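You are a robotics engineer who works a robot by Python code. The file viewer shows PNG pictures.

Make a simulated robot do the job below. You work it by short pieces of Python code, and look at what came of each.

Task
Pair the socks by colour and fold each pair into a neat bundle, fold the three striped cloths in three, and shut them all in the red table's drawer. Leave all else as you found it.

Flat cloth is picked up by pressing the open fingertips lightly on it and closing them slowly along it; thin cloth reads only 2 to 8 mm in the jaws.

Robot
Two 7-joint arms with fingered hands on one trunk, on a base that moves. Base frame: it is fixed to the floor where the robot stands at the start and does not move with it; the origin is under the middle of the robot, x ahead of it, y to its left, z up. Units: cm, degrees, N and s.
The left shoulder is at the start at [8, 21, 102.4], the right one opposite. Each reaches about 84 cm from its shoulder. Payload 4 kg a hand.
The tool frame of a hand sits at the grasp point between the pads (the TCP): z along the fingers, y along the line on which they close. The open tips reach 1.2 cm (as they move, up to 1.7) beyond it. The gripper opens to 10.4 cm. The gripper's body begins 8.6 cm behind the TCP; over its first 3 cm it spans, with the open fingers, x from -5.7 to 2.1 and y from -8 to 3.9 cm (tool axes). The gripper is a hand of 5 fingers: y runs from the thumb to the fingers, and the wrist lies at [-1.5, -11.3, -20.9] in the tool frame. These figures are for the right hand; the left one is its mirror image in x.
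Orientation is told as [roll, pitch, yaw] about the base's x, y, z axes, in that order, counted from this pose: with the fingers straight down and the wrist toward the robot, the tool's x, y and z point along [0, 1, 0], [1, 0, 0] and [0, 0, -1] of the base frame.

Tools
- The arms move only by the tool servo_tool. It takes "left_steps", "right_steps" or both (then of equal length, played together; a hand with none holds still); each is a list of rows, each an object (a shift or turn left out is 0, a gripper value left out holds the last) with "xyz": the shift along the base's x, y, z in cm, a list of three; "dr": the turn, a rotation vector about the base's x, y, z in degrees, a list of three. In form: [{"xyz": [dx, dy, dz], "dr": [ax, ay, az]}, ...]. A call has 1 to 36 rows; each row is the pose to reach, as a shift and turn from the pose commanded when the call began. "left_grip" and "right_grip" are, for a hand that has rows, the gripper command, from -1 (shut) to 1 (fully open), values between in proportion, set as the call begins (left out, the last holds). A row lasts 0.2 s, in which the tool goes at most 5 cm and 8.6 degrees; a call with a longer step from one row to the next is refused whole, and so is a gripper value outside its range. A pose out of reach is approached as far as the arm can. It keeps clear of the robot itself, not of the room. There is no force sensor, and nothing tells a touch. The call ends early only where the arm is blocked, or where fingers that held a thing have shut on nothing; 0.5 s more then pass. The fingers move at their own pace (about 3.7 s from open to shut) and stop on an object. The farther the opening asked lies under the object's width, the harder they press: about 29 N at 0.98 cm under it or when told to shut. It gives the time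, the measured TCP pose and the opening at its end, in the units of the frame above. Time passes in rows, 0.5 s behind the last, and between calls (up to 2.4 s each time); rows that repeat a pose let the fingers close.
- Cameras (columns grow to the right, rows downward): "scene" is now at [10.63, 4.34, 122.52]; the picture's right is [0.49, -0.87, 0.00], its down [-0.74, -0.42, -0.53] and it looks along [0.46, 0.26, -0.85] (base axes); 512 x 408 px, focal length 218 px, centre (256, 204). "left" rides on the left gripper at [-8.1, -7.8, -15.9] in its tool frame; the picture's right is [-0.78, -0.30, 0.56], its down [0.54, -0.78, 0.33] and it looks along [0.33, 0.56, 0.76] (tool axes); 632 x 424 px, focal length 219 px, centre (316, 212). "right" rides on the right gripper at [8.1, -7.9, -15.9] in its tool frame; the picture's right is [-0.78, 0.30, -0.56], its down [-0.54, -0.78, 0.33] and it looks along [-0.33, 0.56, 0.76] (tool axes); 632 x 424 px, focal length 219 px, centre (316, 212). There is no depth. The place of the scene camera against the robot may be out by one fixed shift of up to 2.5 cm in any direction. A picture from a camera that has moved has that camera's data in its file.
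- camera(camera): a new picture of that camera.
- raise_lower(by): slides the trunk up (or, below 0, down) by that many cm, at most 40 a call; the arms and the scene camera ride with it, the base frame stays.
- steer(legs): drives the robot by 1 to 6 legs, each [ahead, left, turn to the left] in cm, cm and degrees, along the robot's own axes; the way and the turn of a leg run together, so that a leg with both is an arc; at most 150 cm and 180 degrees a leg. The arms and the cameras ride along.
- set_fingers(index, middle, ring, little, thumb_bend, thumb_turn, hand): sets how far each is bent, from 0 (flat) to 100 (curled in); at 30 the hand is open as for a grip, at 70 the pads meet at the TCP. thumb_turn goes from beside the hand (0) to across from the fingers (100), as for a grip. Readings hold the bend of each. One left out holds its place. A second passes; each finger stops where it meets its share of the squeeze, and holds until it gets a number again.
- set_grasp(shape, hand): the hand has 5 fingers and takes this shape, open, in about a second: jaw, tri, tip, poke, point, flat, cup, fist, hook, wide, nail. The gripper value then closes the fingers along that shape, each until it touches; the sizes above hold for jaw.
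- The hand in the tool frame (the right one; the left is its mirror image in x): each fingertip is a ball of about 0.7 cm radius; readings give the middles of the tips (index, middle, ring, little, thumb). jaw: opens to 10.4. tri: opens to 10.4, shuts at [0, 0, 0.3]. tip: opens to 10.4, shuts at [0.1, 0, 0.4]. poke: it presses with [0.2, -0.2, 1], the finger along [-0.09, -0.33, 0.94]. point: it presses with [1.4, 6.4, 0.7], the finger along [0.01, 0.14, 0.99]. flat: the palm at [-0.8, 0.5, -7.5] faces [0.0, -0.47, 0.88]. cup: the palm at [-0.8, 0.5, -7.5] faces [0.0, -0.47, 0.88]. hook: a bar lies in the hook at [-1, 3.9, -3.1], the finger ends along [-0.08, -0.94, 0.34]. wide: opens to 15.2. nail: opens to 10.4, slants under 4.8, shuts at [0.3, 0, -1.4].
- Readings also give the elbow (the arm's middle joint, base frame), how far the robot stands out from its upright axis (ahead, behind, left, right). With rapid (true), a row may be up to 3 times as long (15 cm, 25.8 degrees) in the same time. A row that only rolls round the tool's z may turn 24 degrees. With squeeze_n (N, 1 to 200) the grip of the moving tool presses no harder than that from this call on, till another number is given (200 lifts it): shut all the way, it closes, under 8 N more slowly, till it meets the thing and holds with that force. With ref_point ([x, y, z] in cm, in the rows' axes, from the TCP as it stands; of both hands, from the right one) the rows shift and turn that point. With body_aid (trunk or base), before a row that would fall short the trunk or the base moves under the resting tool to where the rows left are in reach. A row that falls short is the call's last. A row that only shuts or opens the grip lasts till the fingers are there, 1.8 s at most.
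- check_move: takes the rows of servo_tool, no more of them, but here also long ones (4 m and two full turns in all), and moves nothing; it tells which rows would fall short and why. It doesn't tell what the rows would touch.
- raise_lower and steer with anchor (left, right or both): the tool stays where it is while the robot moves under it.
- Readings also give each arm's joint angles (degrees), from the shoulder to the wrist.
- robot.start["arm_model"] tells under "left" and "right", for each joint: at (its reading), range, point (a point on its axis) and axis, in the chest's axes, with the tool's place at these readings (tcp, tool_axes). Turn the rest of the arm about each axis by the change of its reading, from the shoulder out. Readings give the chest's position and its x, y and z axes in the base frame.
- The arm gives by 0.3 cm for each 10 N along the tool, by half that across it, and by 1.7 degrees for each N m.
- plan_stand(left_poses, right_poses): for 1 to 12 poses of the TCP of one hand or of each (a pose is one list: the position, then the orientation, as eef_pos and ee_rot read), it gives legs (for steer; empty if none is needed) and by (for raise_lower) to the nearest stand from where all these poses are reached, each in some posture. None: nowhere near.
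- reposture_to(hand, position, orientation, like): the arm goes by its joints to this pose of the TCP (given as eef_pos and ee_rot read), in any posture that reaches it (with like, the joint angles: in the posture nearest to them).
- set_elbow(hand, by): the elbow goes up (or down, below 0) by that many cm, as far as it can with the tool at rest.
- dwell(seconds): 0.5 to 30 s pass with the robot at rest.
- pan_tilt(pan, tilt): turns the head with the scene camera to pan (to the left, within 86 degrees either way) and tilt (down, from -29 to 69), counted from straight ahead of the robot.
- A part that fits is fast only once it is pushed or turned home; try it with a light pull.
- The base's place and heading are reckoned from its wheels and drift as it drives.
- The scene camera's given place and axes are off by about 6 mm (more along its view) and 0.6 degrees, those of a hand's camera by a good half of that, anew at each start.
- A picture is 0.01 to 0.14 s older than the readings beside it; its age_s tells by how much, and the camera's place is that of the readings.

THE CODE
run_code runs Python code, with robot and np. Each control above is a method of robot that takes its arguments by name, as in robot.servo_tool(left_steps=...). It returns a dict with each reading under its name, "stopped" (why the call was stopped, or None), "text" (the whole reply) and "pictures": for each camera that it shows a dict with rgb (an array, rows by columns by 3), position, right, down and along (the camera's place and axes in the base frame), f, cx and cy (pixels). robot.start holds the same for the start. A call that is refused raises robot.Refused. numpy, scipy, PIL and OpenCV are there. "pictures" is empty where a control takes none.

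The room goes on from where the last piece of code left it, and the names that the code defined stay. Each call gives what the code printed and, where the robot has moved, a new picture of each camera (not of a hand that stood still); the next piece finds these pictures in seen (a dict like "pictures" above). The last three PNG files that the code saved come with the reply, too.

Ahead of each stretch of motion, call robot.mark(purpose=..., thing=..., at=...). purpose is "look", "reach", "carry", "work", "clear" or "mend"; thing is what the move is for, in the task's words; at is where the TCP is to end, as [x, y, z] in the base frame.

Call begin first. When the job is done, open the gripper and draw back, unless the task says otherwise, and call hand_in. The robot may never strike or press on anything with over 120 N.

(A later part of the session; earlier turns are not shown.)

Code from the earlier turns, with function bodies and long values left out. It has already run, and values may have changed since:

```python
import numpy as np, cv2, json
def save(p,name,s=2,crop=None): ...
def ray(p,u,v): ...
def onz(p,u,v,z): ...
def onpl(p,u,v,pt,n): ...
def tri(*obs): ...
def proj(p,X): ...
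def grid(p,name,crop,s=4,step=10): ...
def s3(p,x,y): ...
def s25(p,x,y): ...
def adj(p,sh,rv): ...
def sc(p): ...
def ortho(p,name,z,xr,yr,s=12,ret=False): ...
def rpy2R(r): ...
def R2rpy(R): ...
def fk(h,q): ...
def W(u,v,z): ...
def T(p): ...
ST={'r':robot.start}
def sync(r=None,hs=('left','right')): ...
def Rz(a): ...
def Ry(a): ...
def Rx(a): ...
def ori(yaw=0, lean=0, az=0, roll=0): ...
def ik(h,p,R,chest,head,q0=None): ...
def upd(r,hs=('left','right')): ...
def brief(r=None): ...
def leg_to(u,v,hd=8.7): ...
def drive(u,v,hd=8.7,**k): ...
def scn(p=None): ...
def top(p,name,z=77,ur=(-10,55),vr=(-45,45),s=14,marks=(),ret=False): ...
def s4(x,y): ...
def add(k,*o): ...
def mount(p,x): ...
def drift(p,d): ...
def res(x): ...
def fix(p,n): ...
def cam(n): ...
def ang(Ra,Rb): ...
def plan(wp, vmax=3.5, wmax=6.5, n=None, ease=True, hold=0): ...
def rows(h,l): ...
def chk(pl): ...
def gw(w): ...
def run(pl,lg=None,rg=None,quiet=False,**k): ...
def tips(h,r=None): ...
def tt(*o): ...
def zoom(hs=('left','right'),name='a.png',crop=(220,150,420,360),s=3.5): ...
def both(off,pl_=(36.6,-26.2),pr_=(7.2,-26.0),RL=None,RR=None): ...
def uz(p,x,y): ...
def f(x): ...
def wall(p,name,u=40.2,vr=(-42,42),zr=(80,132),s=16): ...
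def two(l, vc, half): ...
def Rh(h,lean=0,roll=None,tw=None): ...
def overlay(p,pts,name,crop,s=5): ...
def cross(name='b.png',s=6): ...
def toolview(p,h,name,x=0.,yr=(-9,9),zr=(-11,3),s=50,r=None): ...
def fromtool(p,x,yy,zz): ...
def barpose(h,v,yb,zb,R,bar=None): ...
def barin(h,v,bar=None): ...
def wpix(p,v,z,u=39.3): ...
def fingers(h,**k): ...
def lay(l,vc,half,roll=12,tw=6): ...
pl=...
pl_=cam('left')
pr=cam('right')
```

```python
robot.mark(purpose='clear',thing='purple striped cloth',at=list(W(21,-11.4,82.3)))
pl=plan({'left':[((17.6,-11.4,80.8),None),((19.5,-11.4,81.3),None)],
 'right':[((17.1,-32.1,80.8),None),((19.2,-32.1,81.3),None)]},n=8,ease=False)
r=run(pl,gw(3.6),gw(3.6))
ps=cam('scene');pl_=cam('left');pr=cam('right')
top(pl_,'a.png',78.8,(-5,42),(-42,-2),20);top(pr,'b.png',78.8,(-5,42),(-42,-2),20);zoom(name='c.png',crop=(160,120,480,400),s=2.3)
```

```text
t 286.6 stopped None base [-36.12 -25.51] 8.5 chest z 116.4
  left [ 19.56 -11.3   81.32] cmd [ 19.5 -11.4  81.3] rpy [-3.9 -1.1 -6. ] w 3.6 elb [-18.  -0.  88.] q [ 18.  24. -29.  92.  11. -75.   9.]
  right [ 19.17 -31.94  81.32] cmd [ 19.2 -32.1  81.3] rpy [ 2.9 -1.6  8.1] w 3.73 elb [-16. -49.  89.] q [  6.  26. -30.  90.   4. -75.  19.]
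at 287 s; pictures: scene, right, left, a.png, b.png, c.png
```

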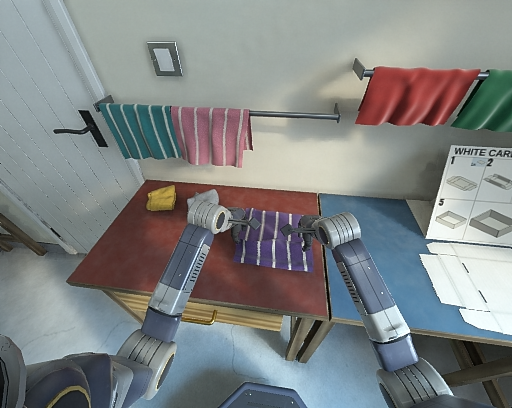

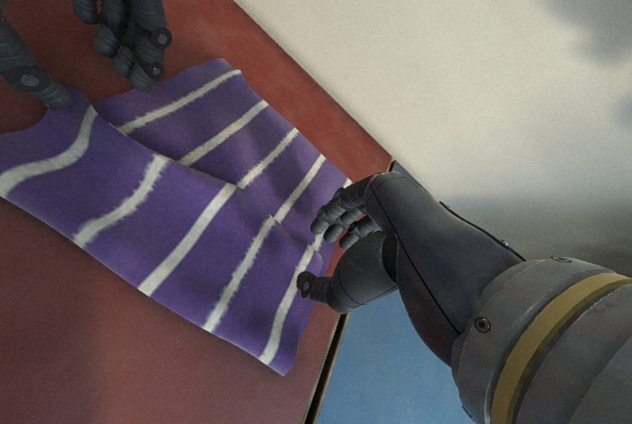

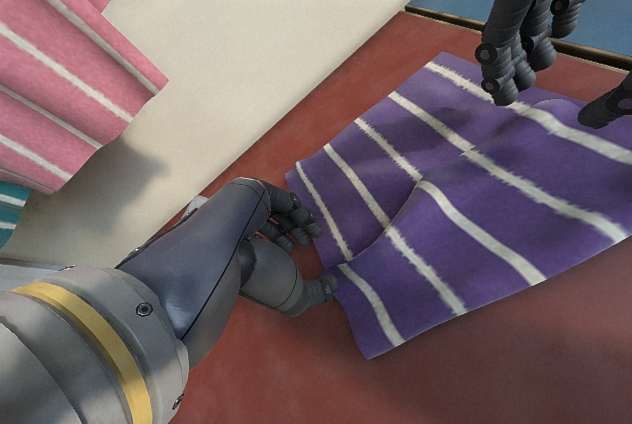

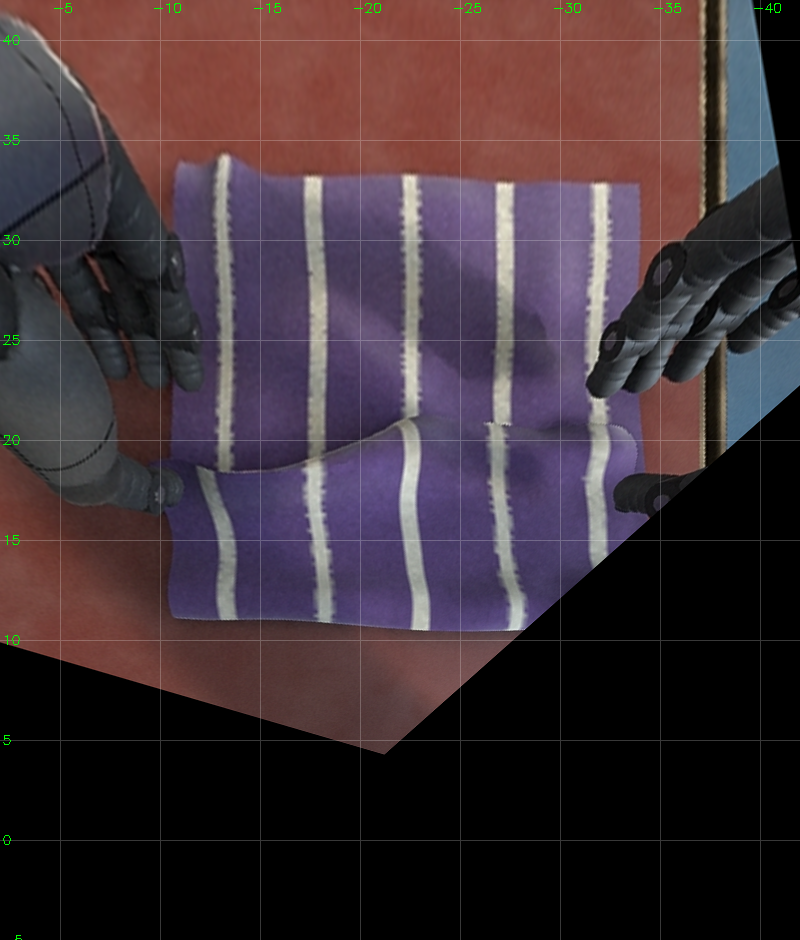

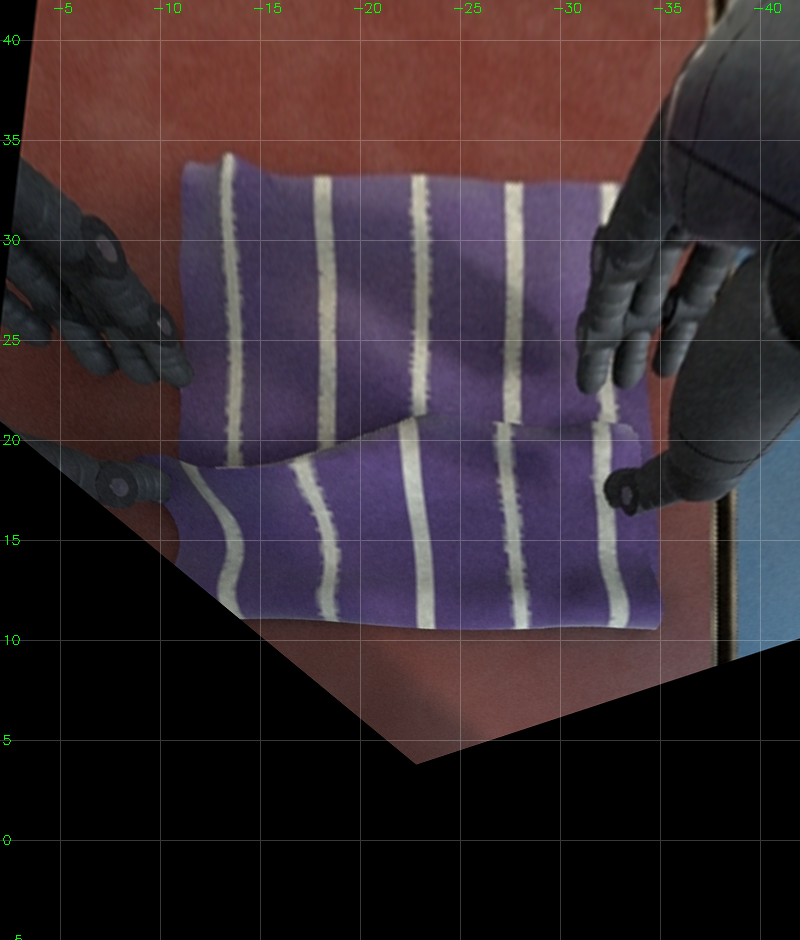

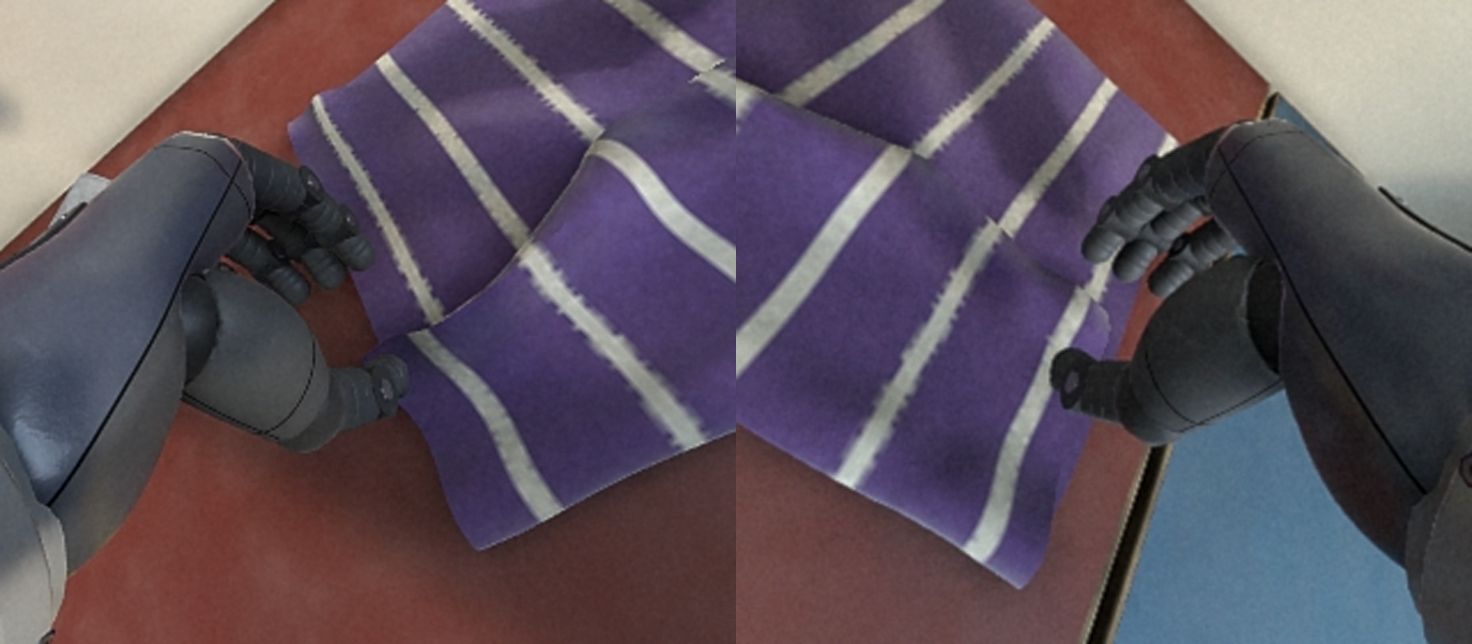

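```python
robot.mark(purpose='reach',thing='purple striped cloth',at=list(W(31.5,-11.6,78.8)))
RL=Rh('left',3,3,7);RR=Rh('right',3,3,7)
pl=plan({'left':[((19.8,-11.4,83.8),None),((25,-11.4,84.3),RL),((31.3,-11.6,82.2),RL)],
 'right':[((20,-32.1,83.3),None),((25,-32.2,84),RR),((31.0,-32.4,82.2),RR)]},vmax=3)
r=run(pl,gw(3.1),gw(3.1))
ps=cam('scene');pl_=cam('left');pr=cam('right')
mk=list(tips('left'))+list(tips('right'));print(np.round(mk,2))
top(pl_,'a.png',78.0,(5,42),(-42,-2),24,marks=mk);top(pr,'b.png',78.0,(5,42),(-42,-2),24,marks=mk);save(ps,'s.png',5,(210,190,340,290))
```

```text
t 288.4 stopped None base [-36.12 -25.51] 8.5 chest z 116.4
  left [ 31.35 -11.55  82.3 ] cmd [ 31.3 -11.6  82.2] rpy [-2.9 -2.8 -7. ] w 3.1 elb [-9. -0. 94.] q [ 10.  45. -26.  63.  16. -64.   7.]
  right [ 30.98 -32.25  82.2 ] cmd [ 31.  -32.4  82.2] rpy [ 2.3 -2.9  7.2] w 3.17 elb [ -8. -48.  94.] q [  1.  46. -26.  61.  10. -64.  17.]
[[ 33.43 -12.46  82.01]
 [ 33.65 -10.71  81.94]
 [ 33.98  -9.08  82.4 ]
 [ 34.32  -7.61  83.33]
 [ 28.98 -11.26  81.83]
 [ 33.08 -31.35  81.89]
 [ 33.33 -33.07  81.84]
 [ 33.59 -34.73  82.19]
 [ 33.94 -36.21  83.34]
 [ 28.73 -32.44  81.79]]
at 288 s; pictures: scene, right, left, a.png, b.png, s.png
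```

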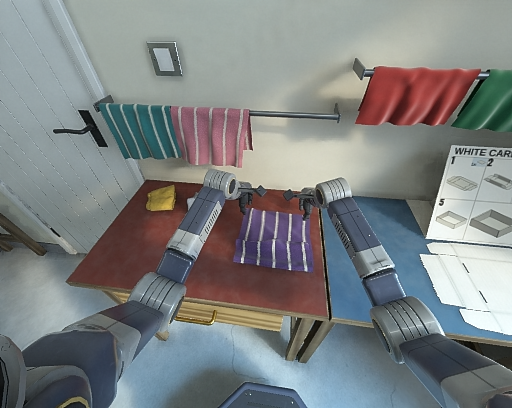

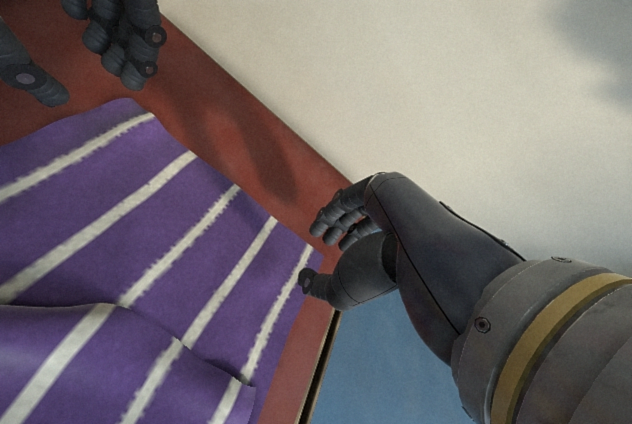

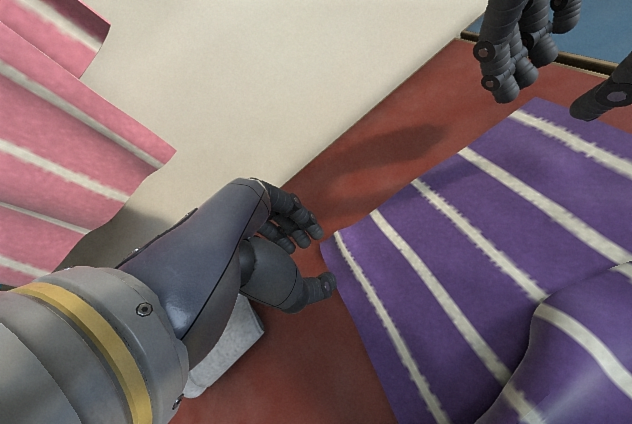

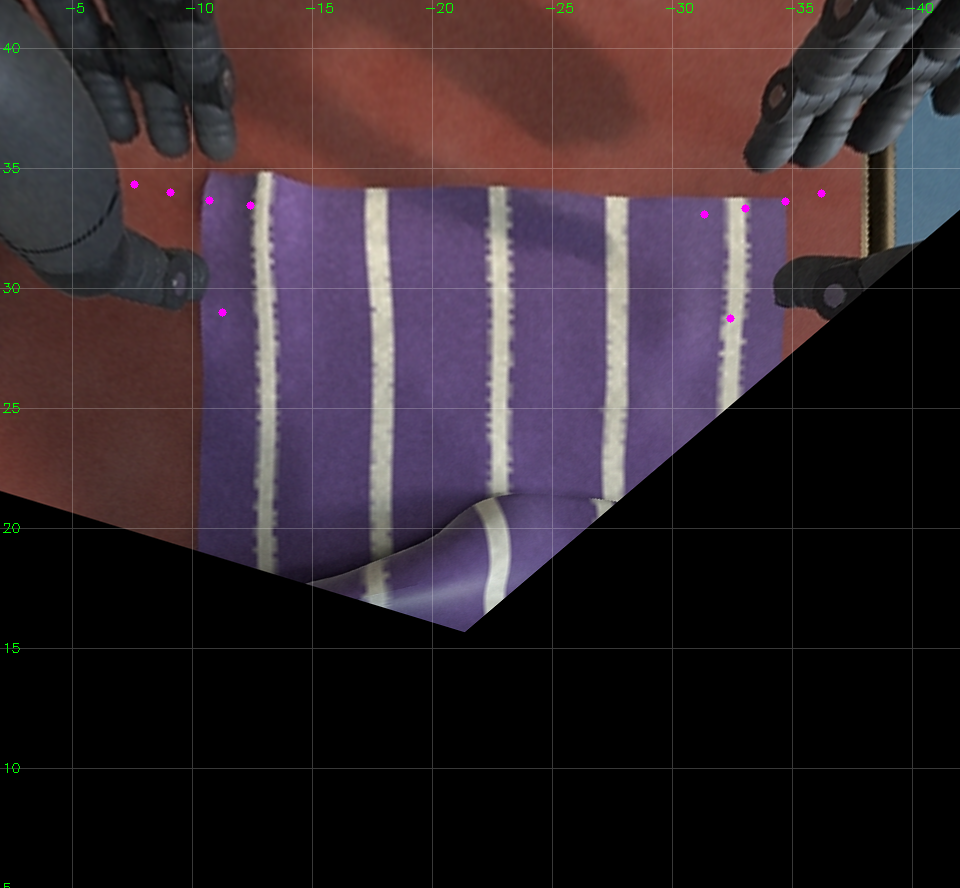

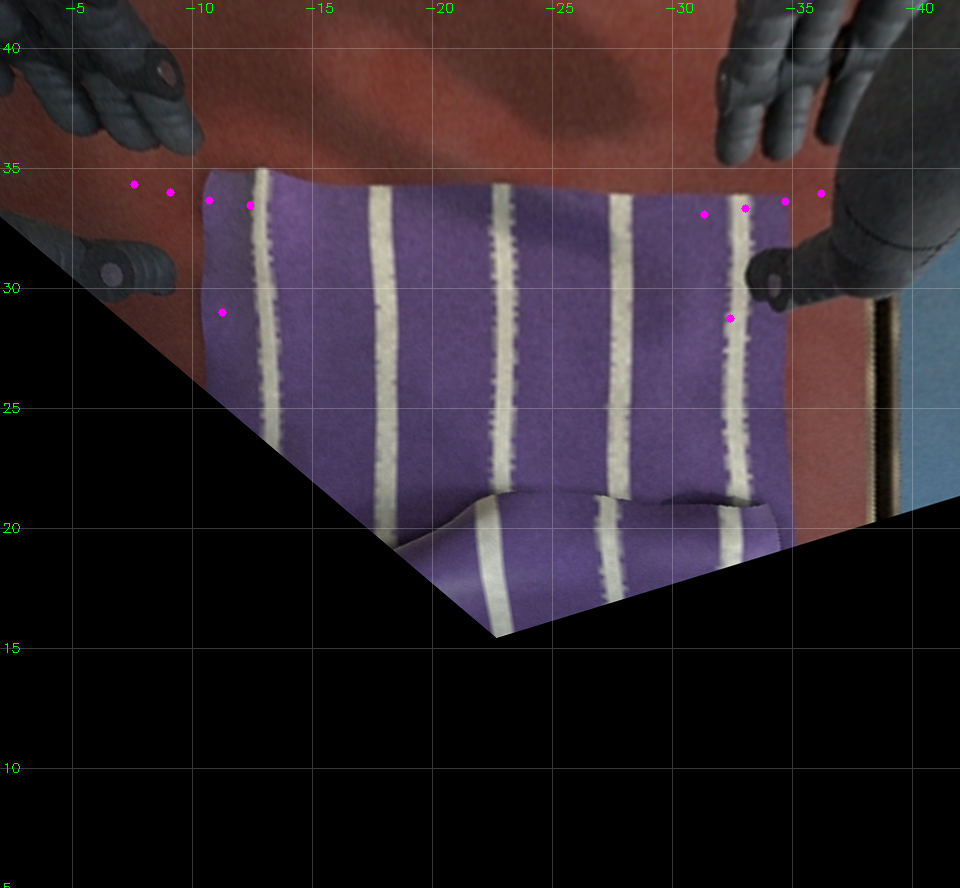

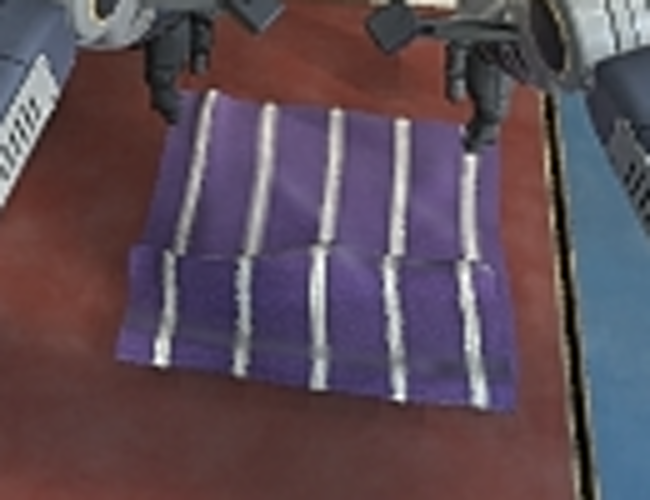

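```python
run(plan({'left':[((31.5,-12.2,78.85),None)],'right':[((30.95,-32.7,78.85),None)]},vmax=1.3),quiet=True)
print(tips('left').round(2),tips('right').round(2))
r=run(plan({'left':[(None,None)],'right':[(None,None)]},n=7,ease=False),-1,-1)
print(r['left_bend'],r['right_bend'])
zoom(name='a.png',crop=(200,160,420,360),s=3.3)
robot.mark(purpose='work',thing='purple striped cloth',at=list(W(15,-12.2,81.5)))
r=run(plan({'left':[((30.6,-12.2,81.6),None)],'right':[((30.1,-32.7,81.6),None)]},vmax=1.5))
zoom(name='b.png',crop=(200,160,420,360),s=3.3)
ps=cam('scene');top(ps,'c.png',78.0,(5,42),(-42,-2),20)
```

```text
[[ 33.63 -13.07  79.13]
 [ 33.85 -11.33  79.07]
 [ 34.18  -9.7   79.53]
 [ 34.52  -8.22  80.46]
 [ 29.24 -11.77  79.  ]] [[ 33.09 -31.64  79.08]
 [ 33.34 -33.36  79.03]
 [ 33.6  -35.02  79.39]
 [ 33.95 -36.51  80.53]
 [ 28.74 -32.73  78.97]]
t 293.1 stopped None base [-36.12 -25.51] 8.5 chest z 116.4
  left [ 31.62 -12.25  79.39] cmd [ 31.5  -12.2   78.85] rpy [-3.  -3.2 -7.1] w 0.0 elb [-9. -1. 93.] q [  9.  43. -26.  58.  16. -58.   8.]
  right [ 31.   -32.51  79.22] cmd [ 30.95 -32.7   78.85] rpy [ 2.3 -3.3  7.2] w 0.0 elb [ -9. -48.  94.] q [  1.  44. -26.  57.  10. -58.  17.]
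[68.0, 72.0, 72.0, 72.0, 70.0, 100.0] [70.0, 72.0, 72.0, 72.0, 70.0, 100.0]
t 294.4 stopped None base [-36.13 -25.52] 8.5 chest z 116.36
  left [ 30.63 -12.09  81.63] cmd [ 30.6 -12.2  81.6] rpy [-2.9 -2.8 -7. ] w 0.0 elb [-9. -0. 93.] q [ 10.  43. -27.  64.  16. -63.   9.]
  right [ 30.08 -32.63  81.6 ] cmd [ 30.1 -32.7  81.6] rpy [ 2.3 -2.9  7.1] w 0.0 elb [ -9. -48.  93.] q [  2.  44. -26.  63.   9. -64.  17.]
at 295 s; pictures: scene, right, left, a.png, b.png, c.png
```

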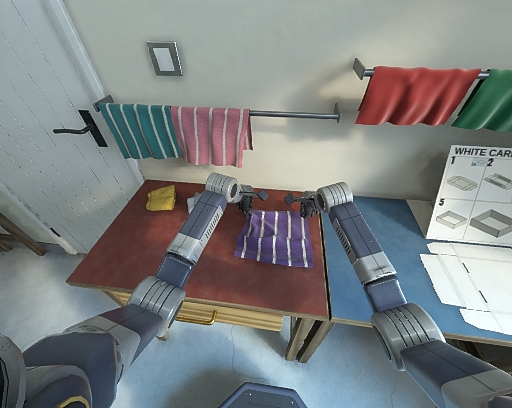

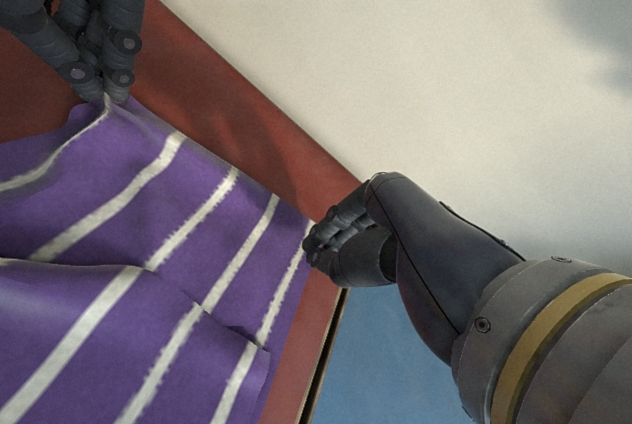

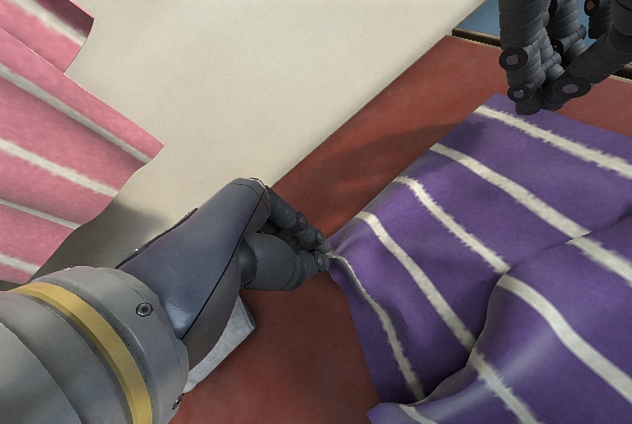

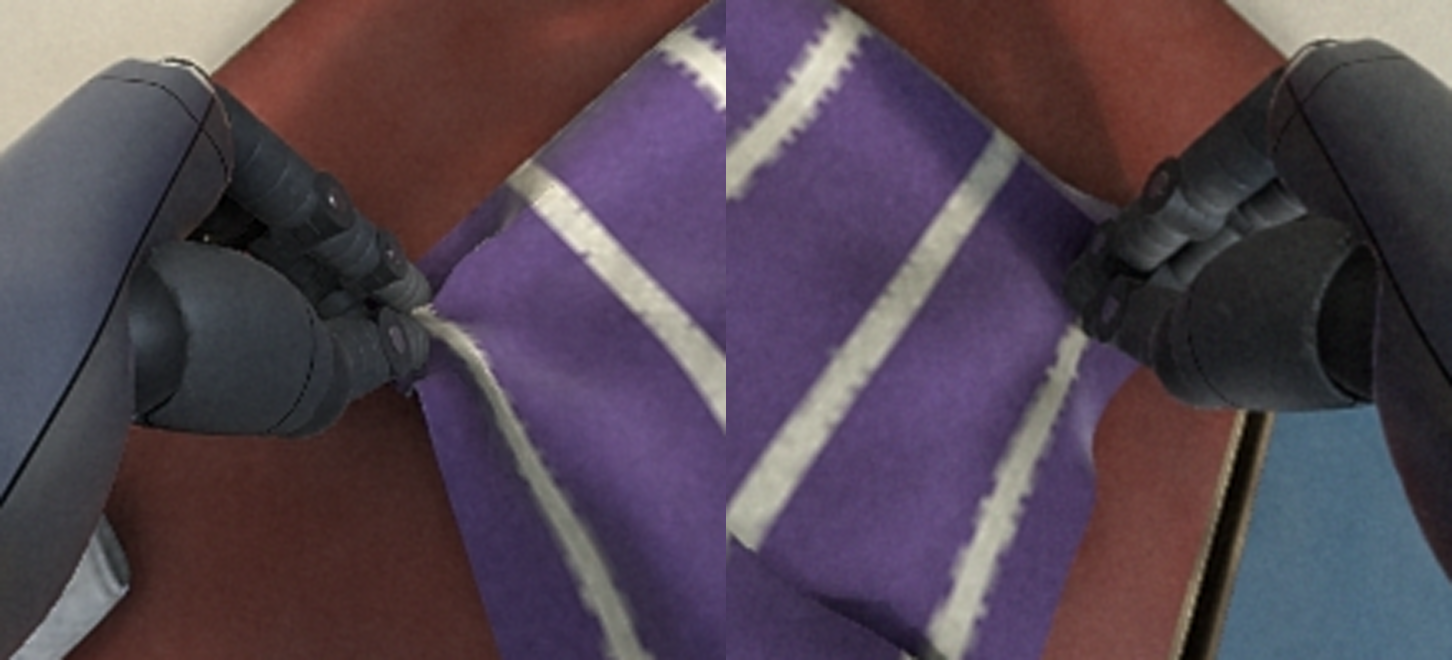

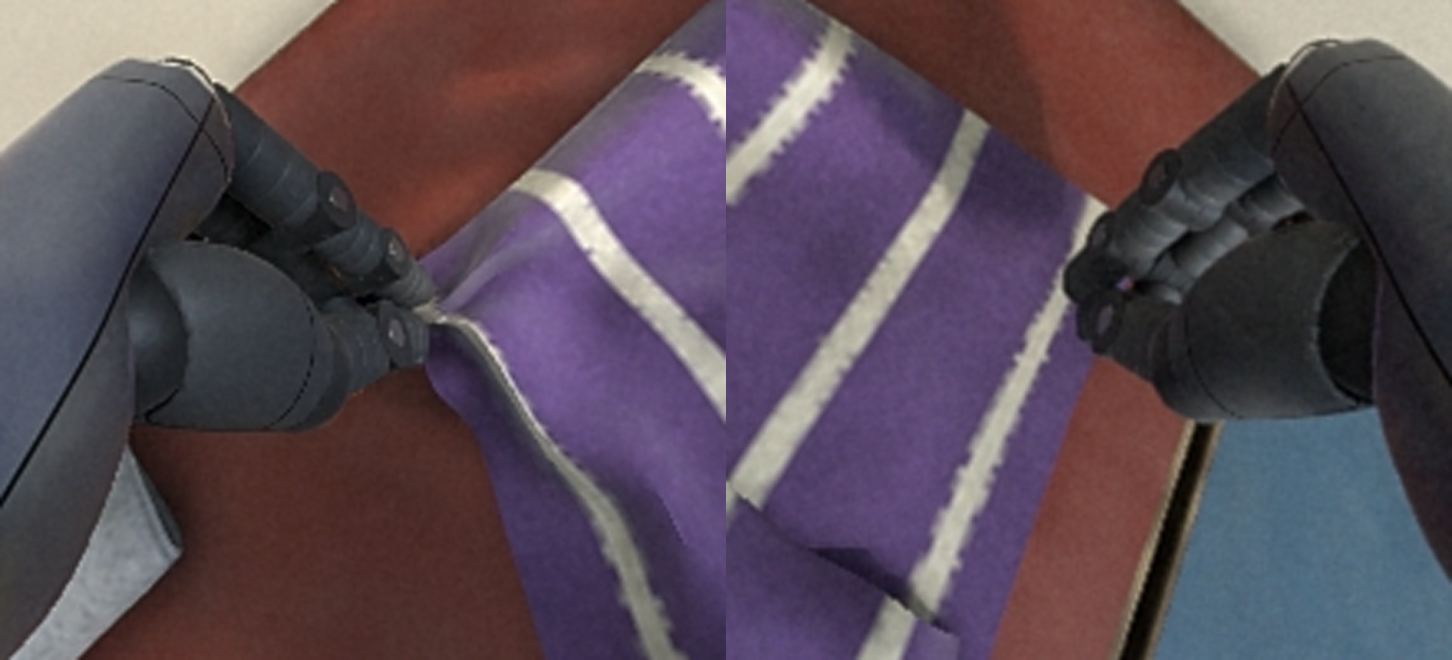

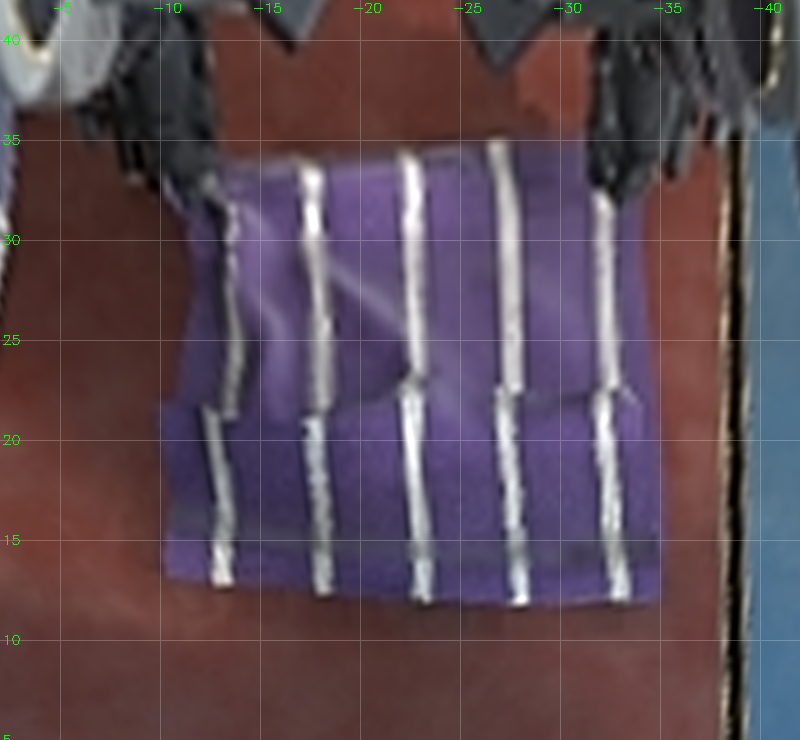

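```python
pl_=cam('left');pr=cam('right')
mk=list(tips('left'))+list(tips('right'))
top(pl_,'a.png',78.0,(15,42),(-42,-2),24,marks=mk);top(pr,'b.png',78.0,(15,42),(-42,-2),24,marks=mk)
```

```text
at 295 s; pictures: a.png, b.png
```

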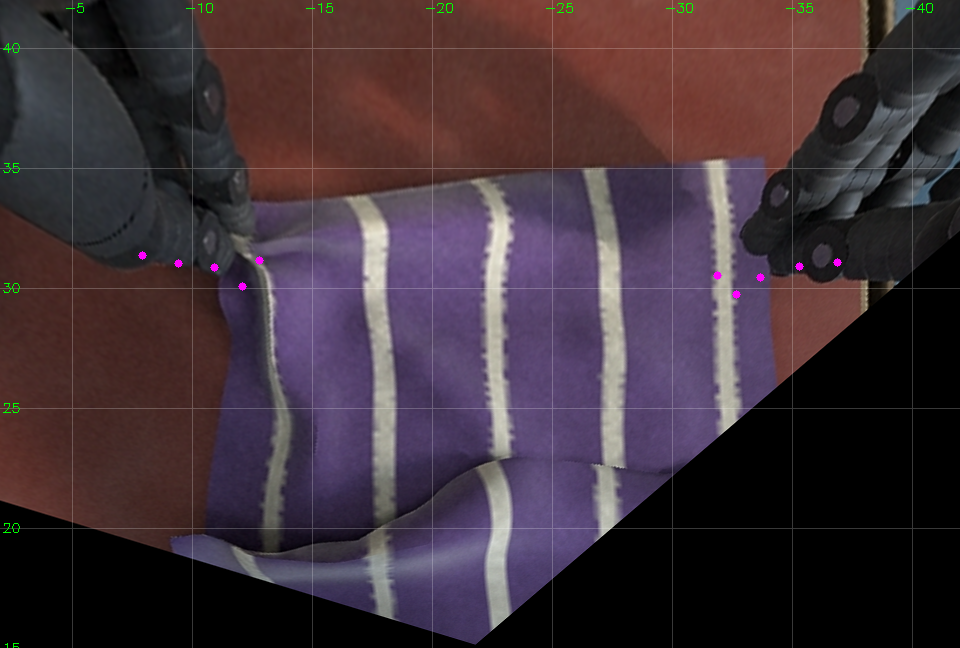

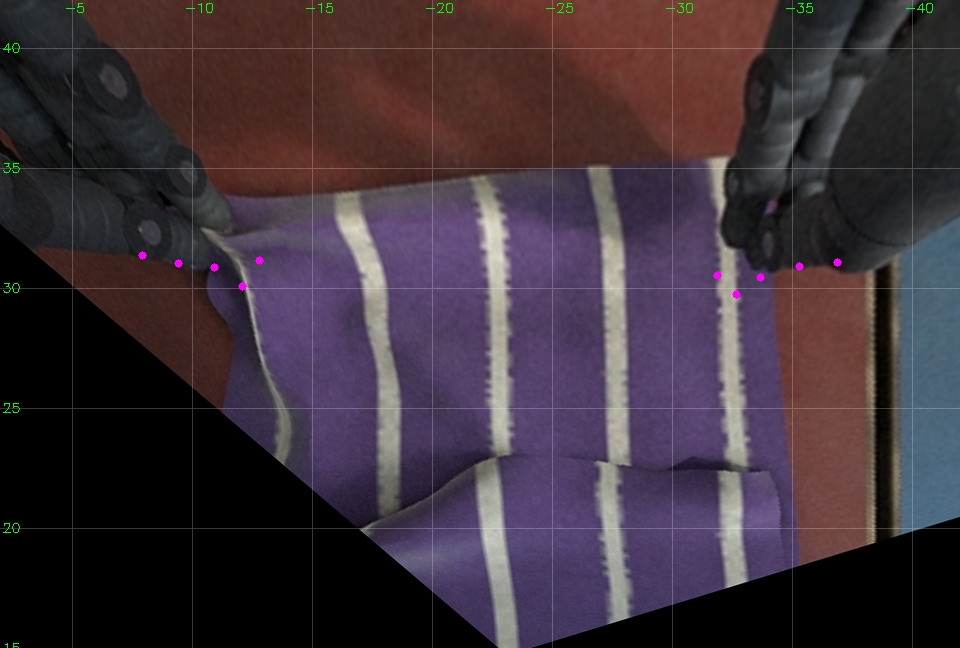

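```python
robot.mark(purpose='mend',thing='purple striped cloth',at=list(W(32.15,-32.35,78.7)))
RR=Rh('right',1.2,1.8,7)
run(plan({'right':[((31.6,-32.4,81.2),RR),((32.15,-32.35,80.3),RR),((32.15,-32.35,78.65),RR)]},n=8),rg=gw(3.6),quiet=True)
print(ST['r']['right_fingertips'],tips('right').round(2));brief()
r=run(plan({'right':[(None,None)]},n=8,ease=False),rg=-1)
print(r['right_bend'],tips('right').round(2))
zoom(name='a.png',crop=(200,160,420,360),s=3.3)
```

```text
[[0.53, 2.45, 0.38], [-1.03, 2.53, 0.43], [-2.81, 2.63, 0.04], [-4.3, 2.69, -1.33], [-0.08, -2.57, 0.26]] [[ 34.56 -31.34  79.01]
 [ 34.84 -32.88  78.91]
 [ 35.15 -34.64  79.25]
 [ 35.37 -36.16  80.57]
 [ 29.66 -32.58  78.98]]
t 296.5 stopped None base [-36.13 -25.52] 8.5 chest z 116.38
  left [ 30.52 -12.09  81.66] cmd [ 30.6 -12.2  81.6] rpy [-2.8 -2.8 -7. ] w 0.0 elb [-9. -0. 93.] q [ 10.  43. -27.  64.  16. -63.   9.]
  right [ 32.19 -32.19  79.31] cmd [ 32.15 -32.35  78.65] rpy [ 1.8 -1.5  7.2] w 3.66 elb [ -7. -47.  95.] q [ -1.  48. -26.  51.  10. -58.  16.]
t 300.3 stopped None base [-36.12 -25.51] 8.5 chest z 116.36
  left [ 30.58 -12.1   81.64] cmd [ 30.6 -12.2  81.6] rpy [-2.8 -2.8 -7. ] w 0.0 elb [-9. -0. 93.] q [ 10.  43. -27.  64.  16. -63.   9.]
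  right [ 32.22 -32.18  79.21] cmd [ 32.15 -32.35  78.65] rpy [ 1.8 -1.5  7.2] w 0.0 elb [ -7. -47.  95.] q [ -1.  48. -26.  51.  10. -58.  16.]
[71.0, 72.0, 71.0, 72.0, 63.0, 100.0] [[ 32.03 -31.55  78.89]
 [ 32.12 -33.24  78.86]
 [ 32.61 -34.96  79.03]
 [ 32.94 -36.46  80.3 ]
 [ 30.81 -32.24  79.  ]]
at 300 s; pictures: scene, right, a.png
```

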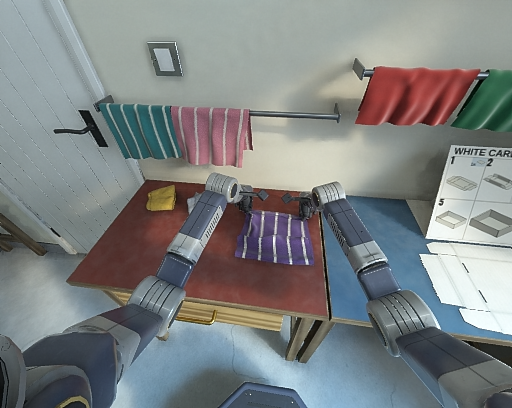

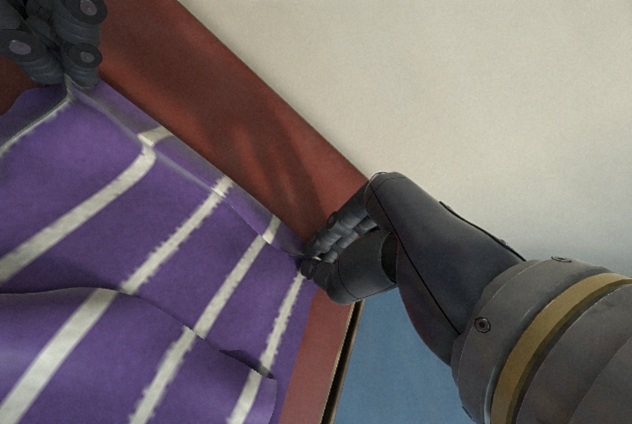

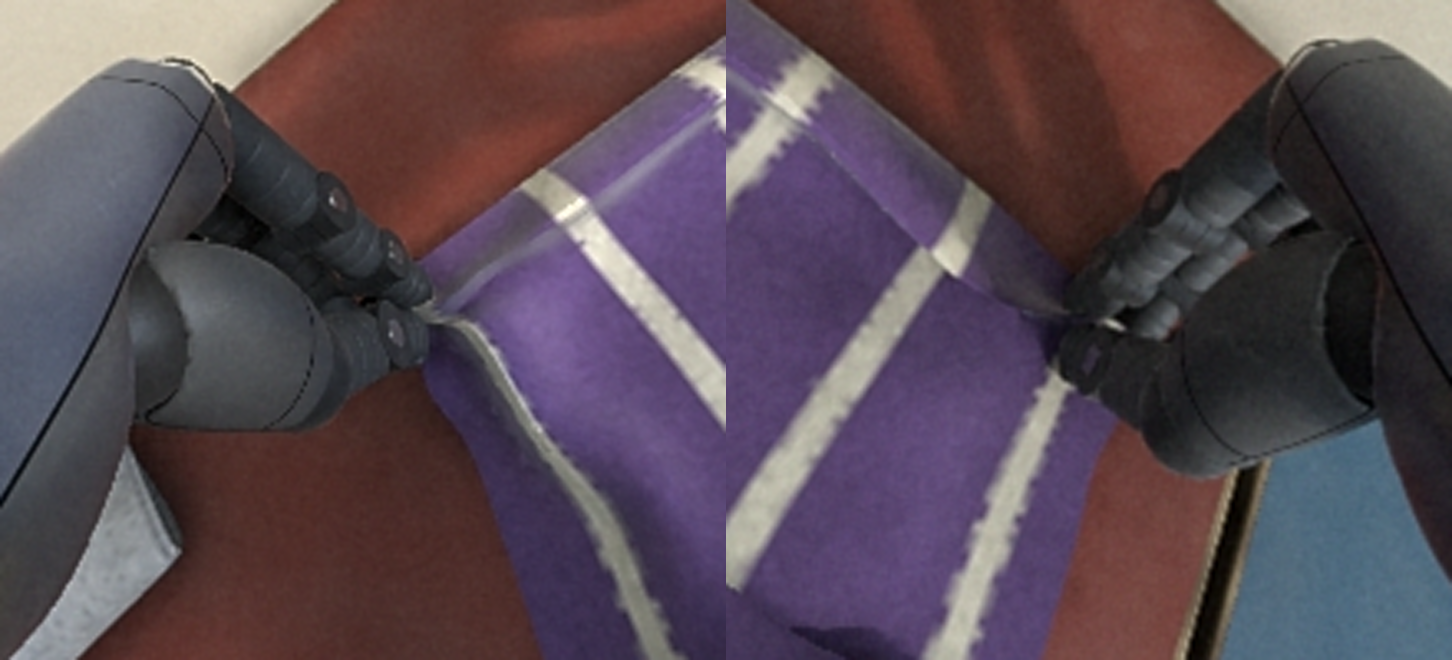

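```python
ps=cam('scene');top(ps,'c.png',79.0,(5,42),(-42,-2),20)
robot.mark(purpose='work',thing='purple striped cloth',at=list(W(18.5,-12,81.8)))
pl=plan({'left':[((30.0,-12.1,82),None),((27.5,-12.0,84.3),Rh('left',6,3,7)),((23.5,-12.0,85),Rh('left',10,3,7)),((20.3,-12.0,83.8),Rh('left',13,3,7)),((18.6,-12.0,82),Rh('left',15,3,7))],
 'right':[((30.8,-32.5,81.6),None),((28,-32.7,84.2),Rh('right',6,3,7)),((23.7,-32.9,85),Rh('right',10,3,7)),((20.4,-33,83.8),Rh('right',13,3,7)),((18.6,-33,82),Rh('right',15,3,7))]},vmax=2.0)
r=run(pl)
ps=cam('scene');pl_=cam('left');pr=cam('right')
top(pl_,'a.png',79,(2,32),(-42,-2),22);top(pr,'b.png',79,(2,32),(-42,-2),22)
```

```text
t 303.0 stopped None base [-36.12 -25.51] 8.5 chest z 116.3
  left [ 18.65 -11.93  82.07] cmd [ 18.6 -12.   82. ] rpy [ -1.4 -14.7  -7.1] w 0.0 elb [-24.  -2.  87.] q [ 19.  12. -30. 101.   3. -60.   5.]
  right [ 18.58 -32.86  82.01] cmd [ 18.6 -33.   82. ] rpy [  1.  -14.8   7.1] w 0.0 elb [-22. -49.  87.] q [  9.  15. -32.  98.  -7. -61.  19.]
at 303 s; pictures: scene, right, left, c.png, a.png, b.png
```

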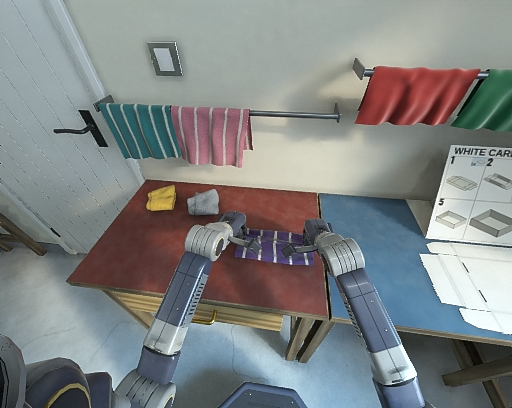

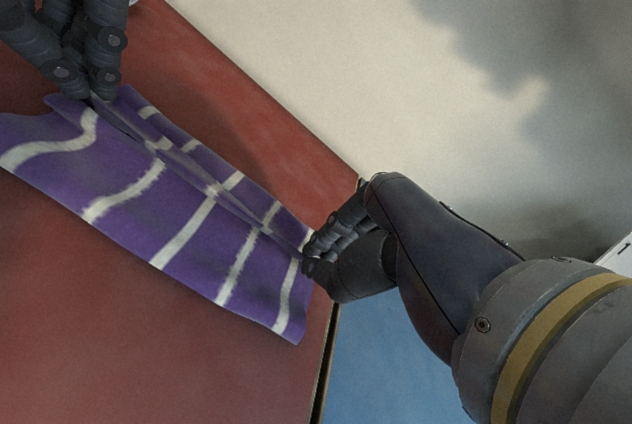

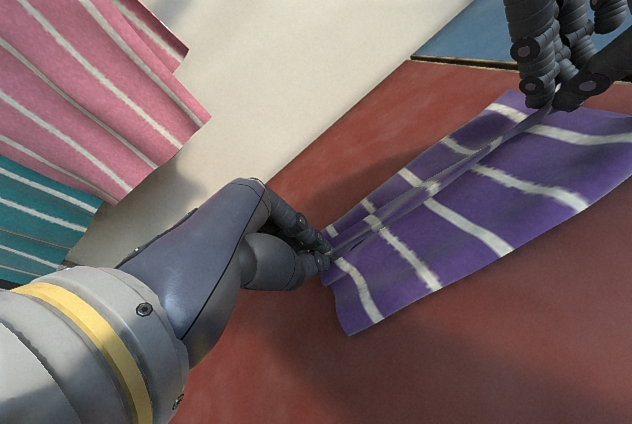

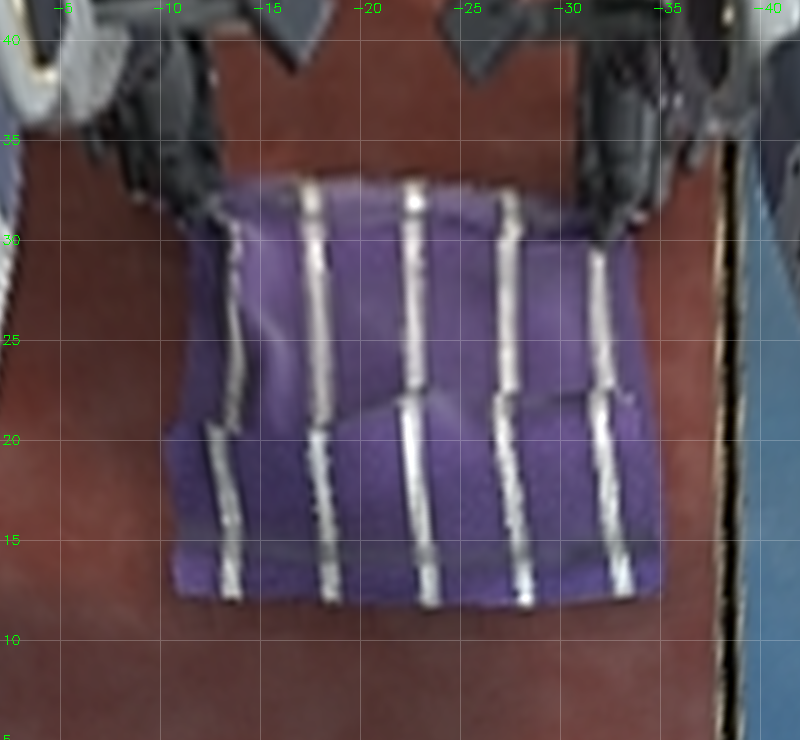

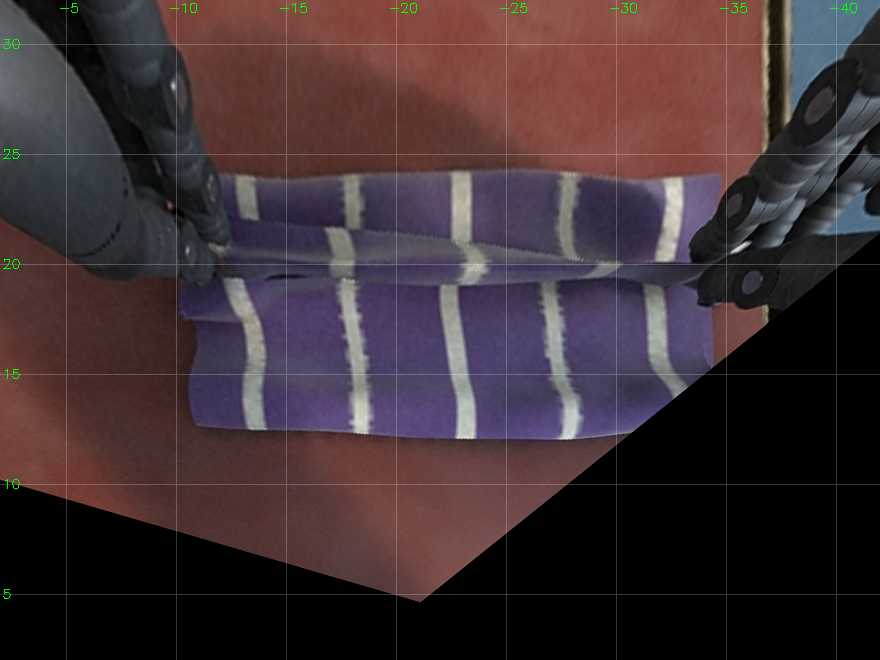

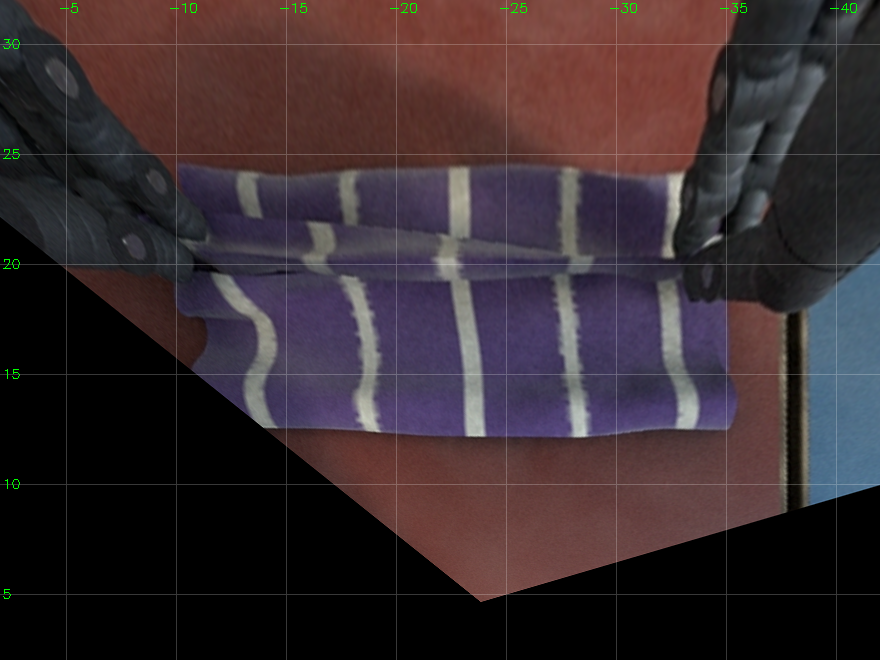

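```python
robot.mark(purpose='clear',thing='purple striped cloth',at=list(W(14,-12,82)))
pl=plan({'left':[((17.2,-12.0,81.8),Rh('left',10,3,7)),((14.9,-12.0,81.9),Rh('left',1,3,7))],
 'right':[((17.3,-33,81.7),Rh('right',10,3,7)),((14.9,-33,81.8),Rh('right',1,3,7))]},n=8,ease=False)
r=run(pl,gw(3.6),gw(3.6))
ps=cam('scene');pl_=cam('left');pr=cam('right')
top(pl_,'a.png',79.5,(2,32),(-42,-2),22);top(pr,'b.png',79.5,(2,32),(-42,-2),22)
```

```text
t 304.9 stopped None base [-36.12 -25.51] 8.5 chest z 116.3
  left [ 14.94 -11.91  81.95] cmd [ 14.9 -12.   81.9] rpy [-2.8 -0.9 -6.7] w 3.53 elb [-21.  -1.  87.] q [ 18.  17. -29. 102.   7. -79.   8.]
  right [ 14.91 -32.85  81.82] cmd [ 14.9 -33.   81.8] rpy [ 3.  -1.   7.1] w 3.73 elb [-20. -49.  88.] q [  7.  20. -30. 100.   1. -79.  19.]
at 305 s; pictures: scene, right, left, a.png, b.png
```

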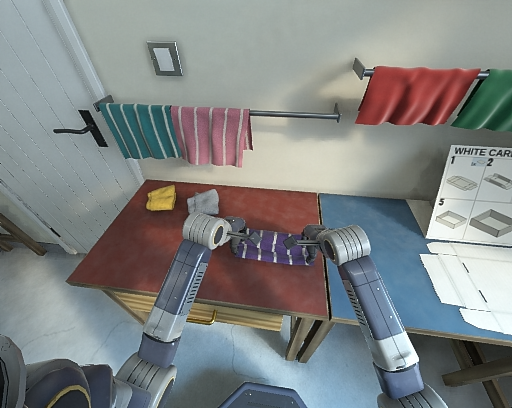

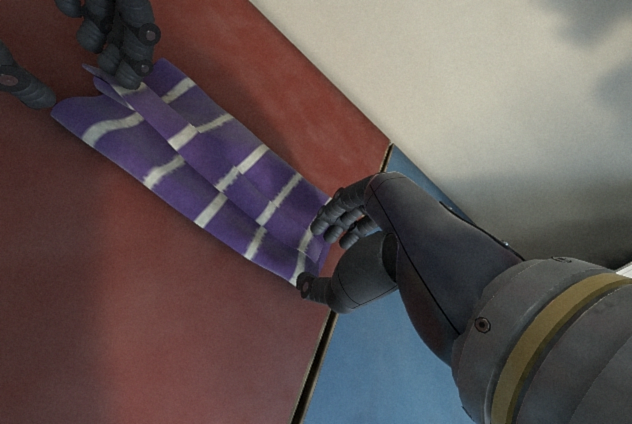

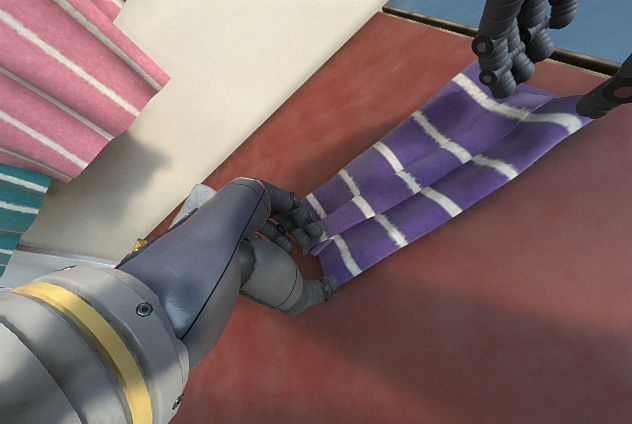

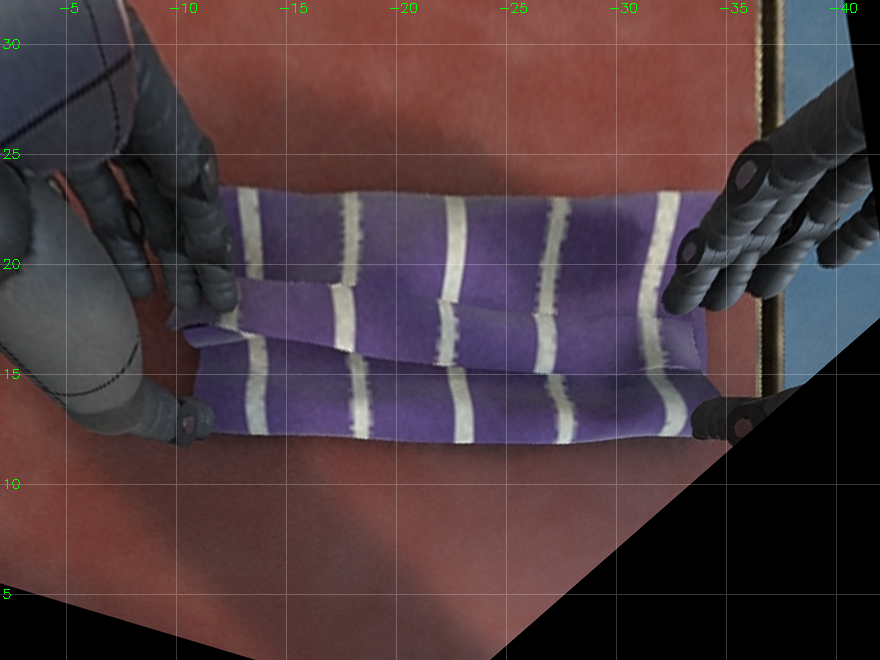

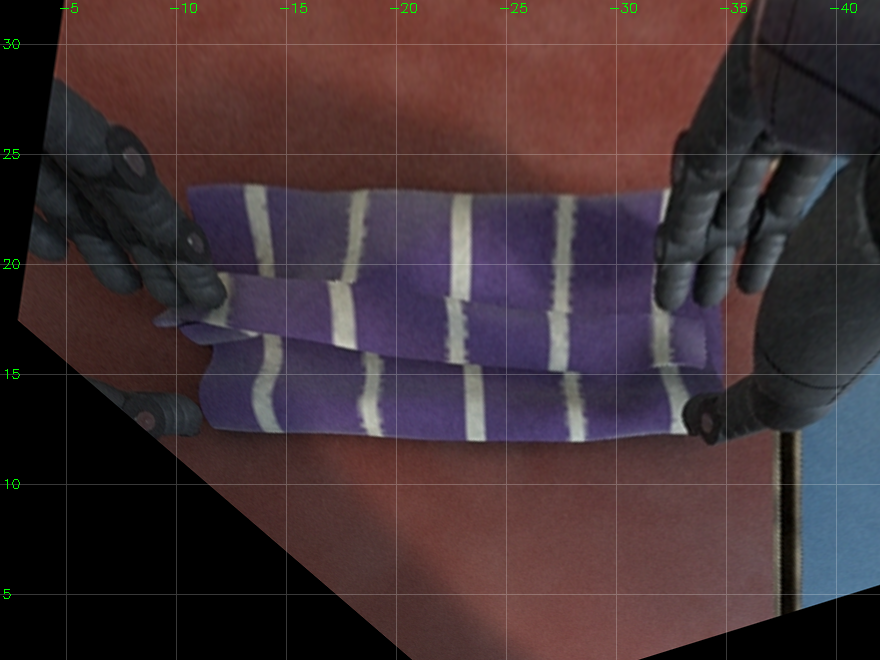

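```python
grid(ps,'a.png',(225,220,325,275),12,5);grid(pl_,'b.png',(290,40,620,300),4);grid(pr,'c.png',(30,40,360,300),4)
```

```text
at 305 s; pictures: a.png, b.png, c.png
```

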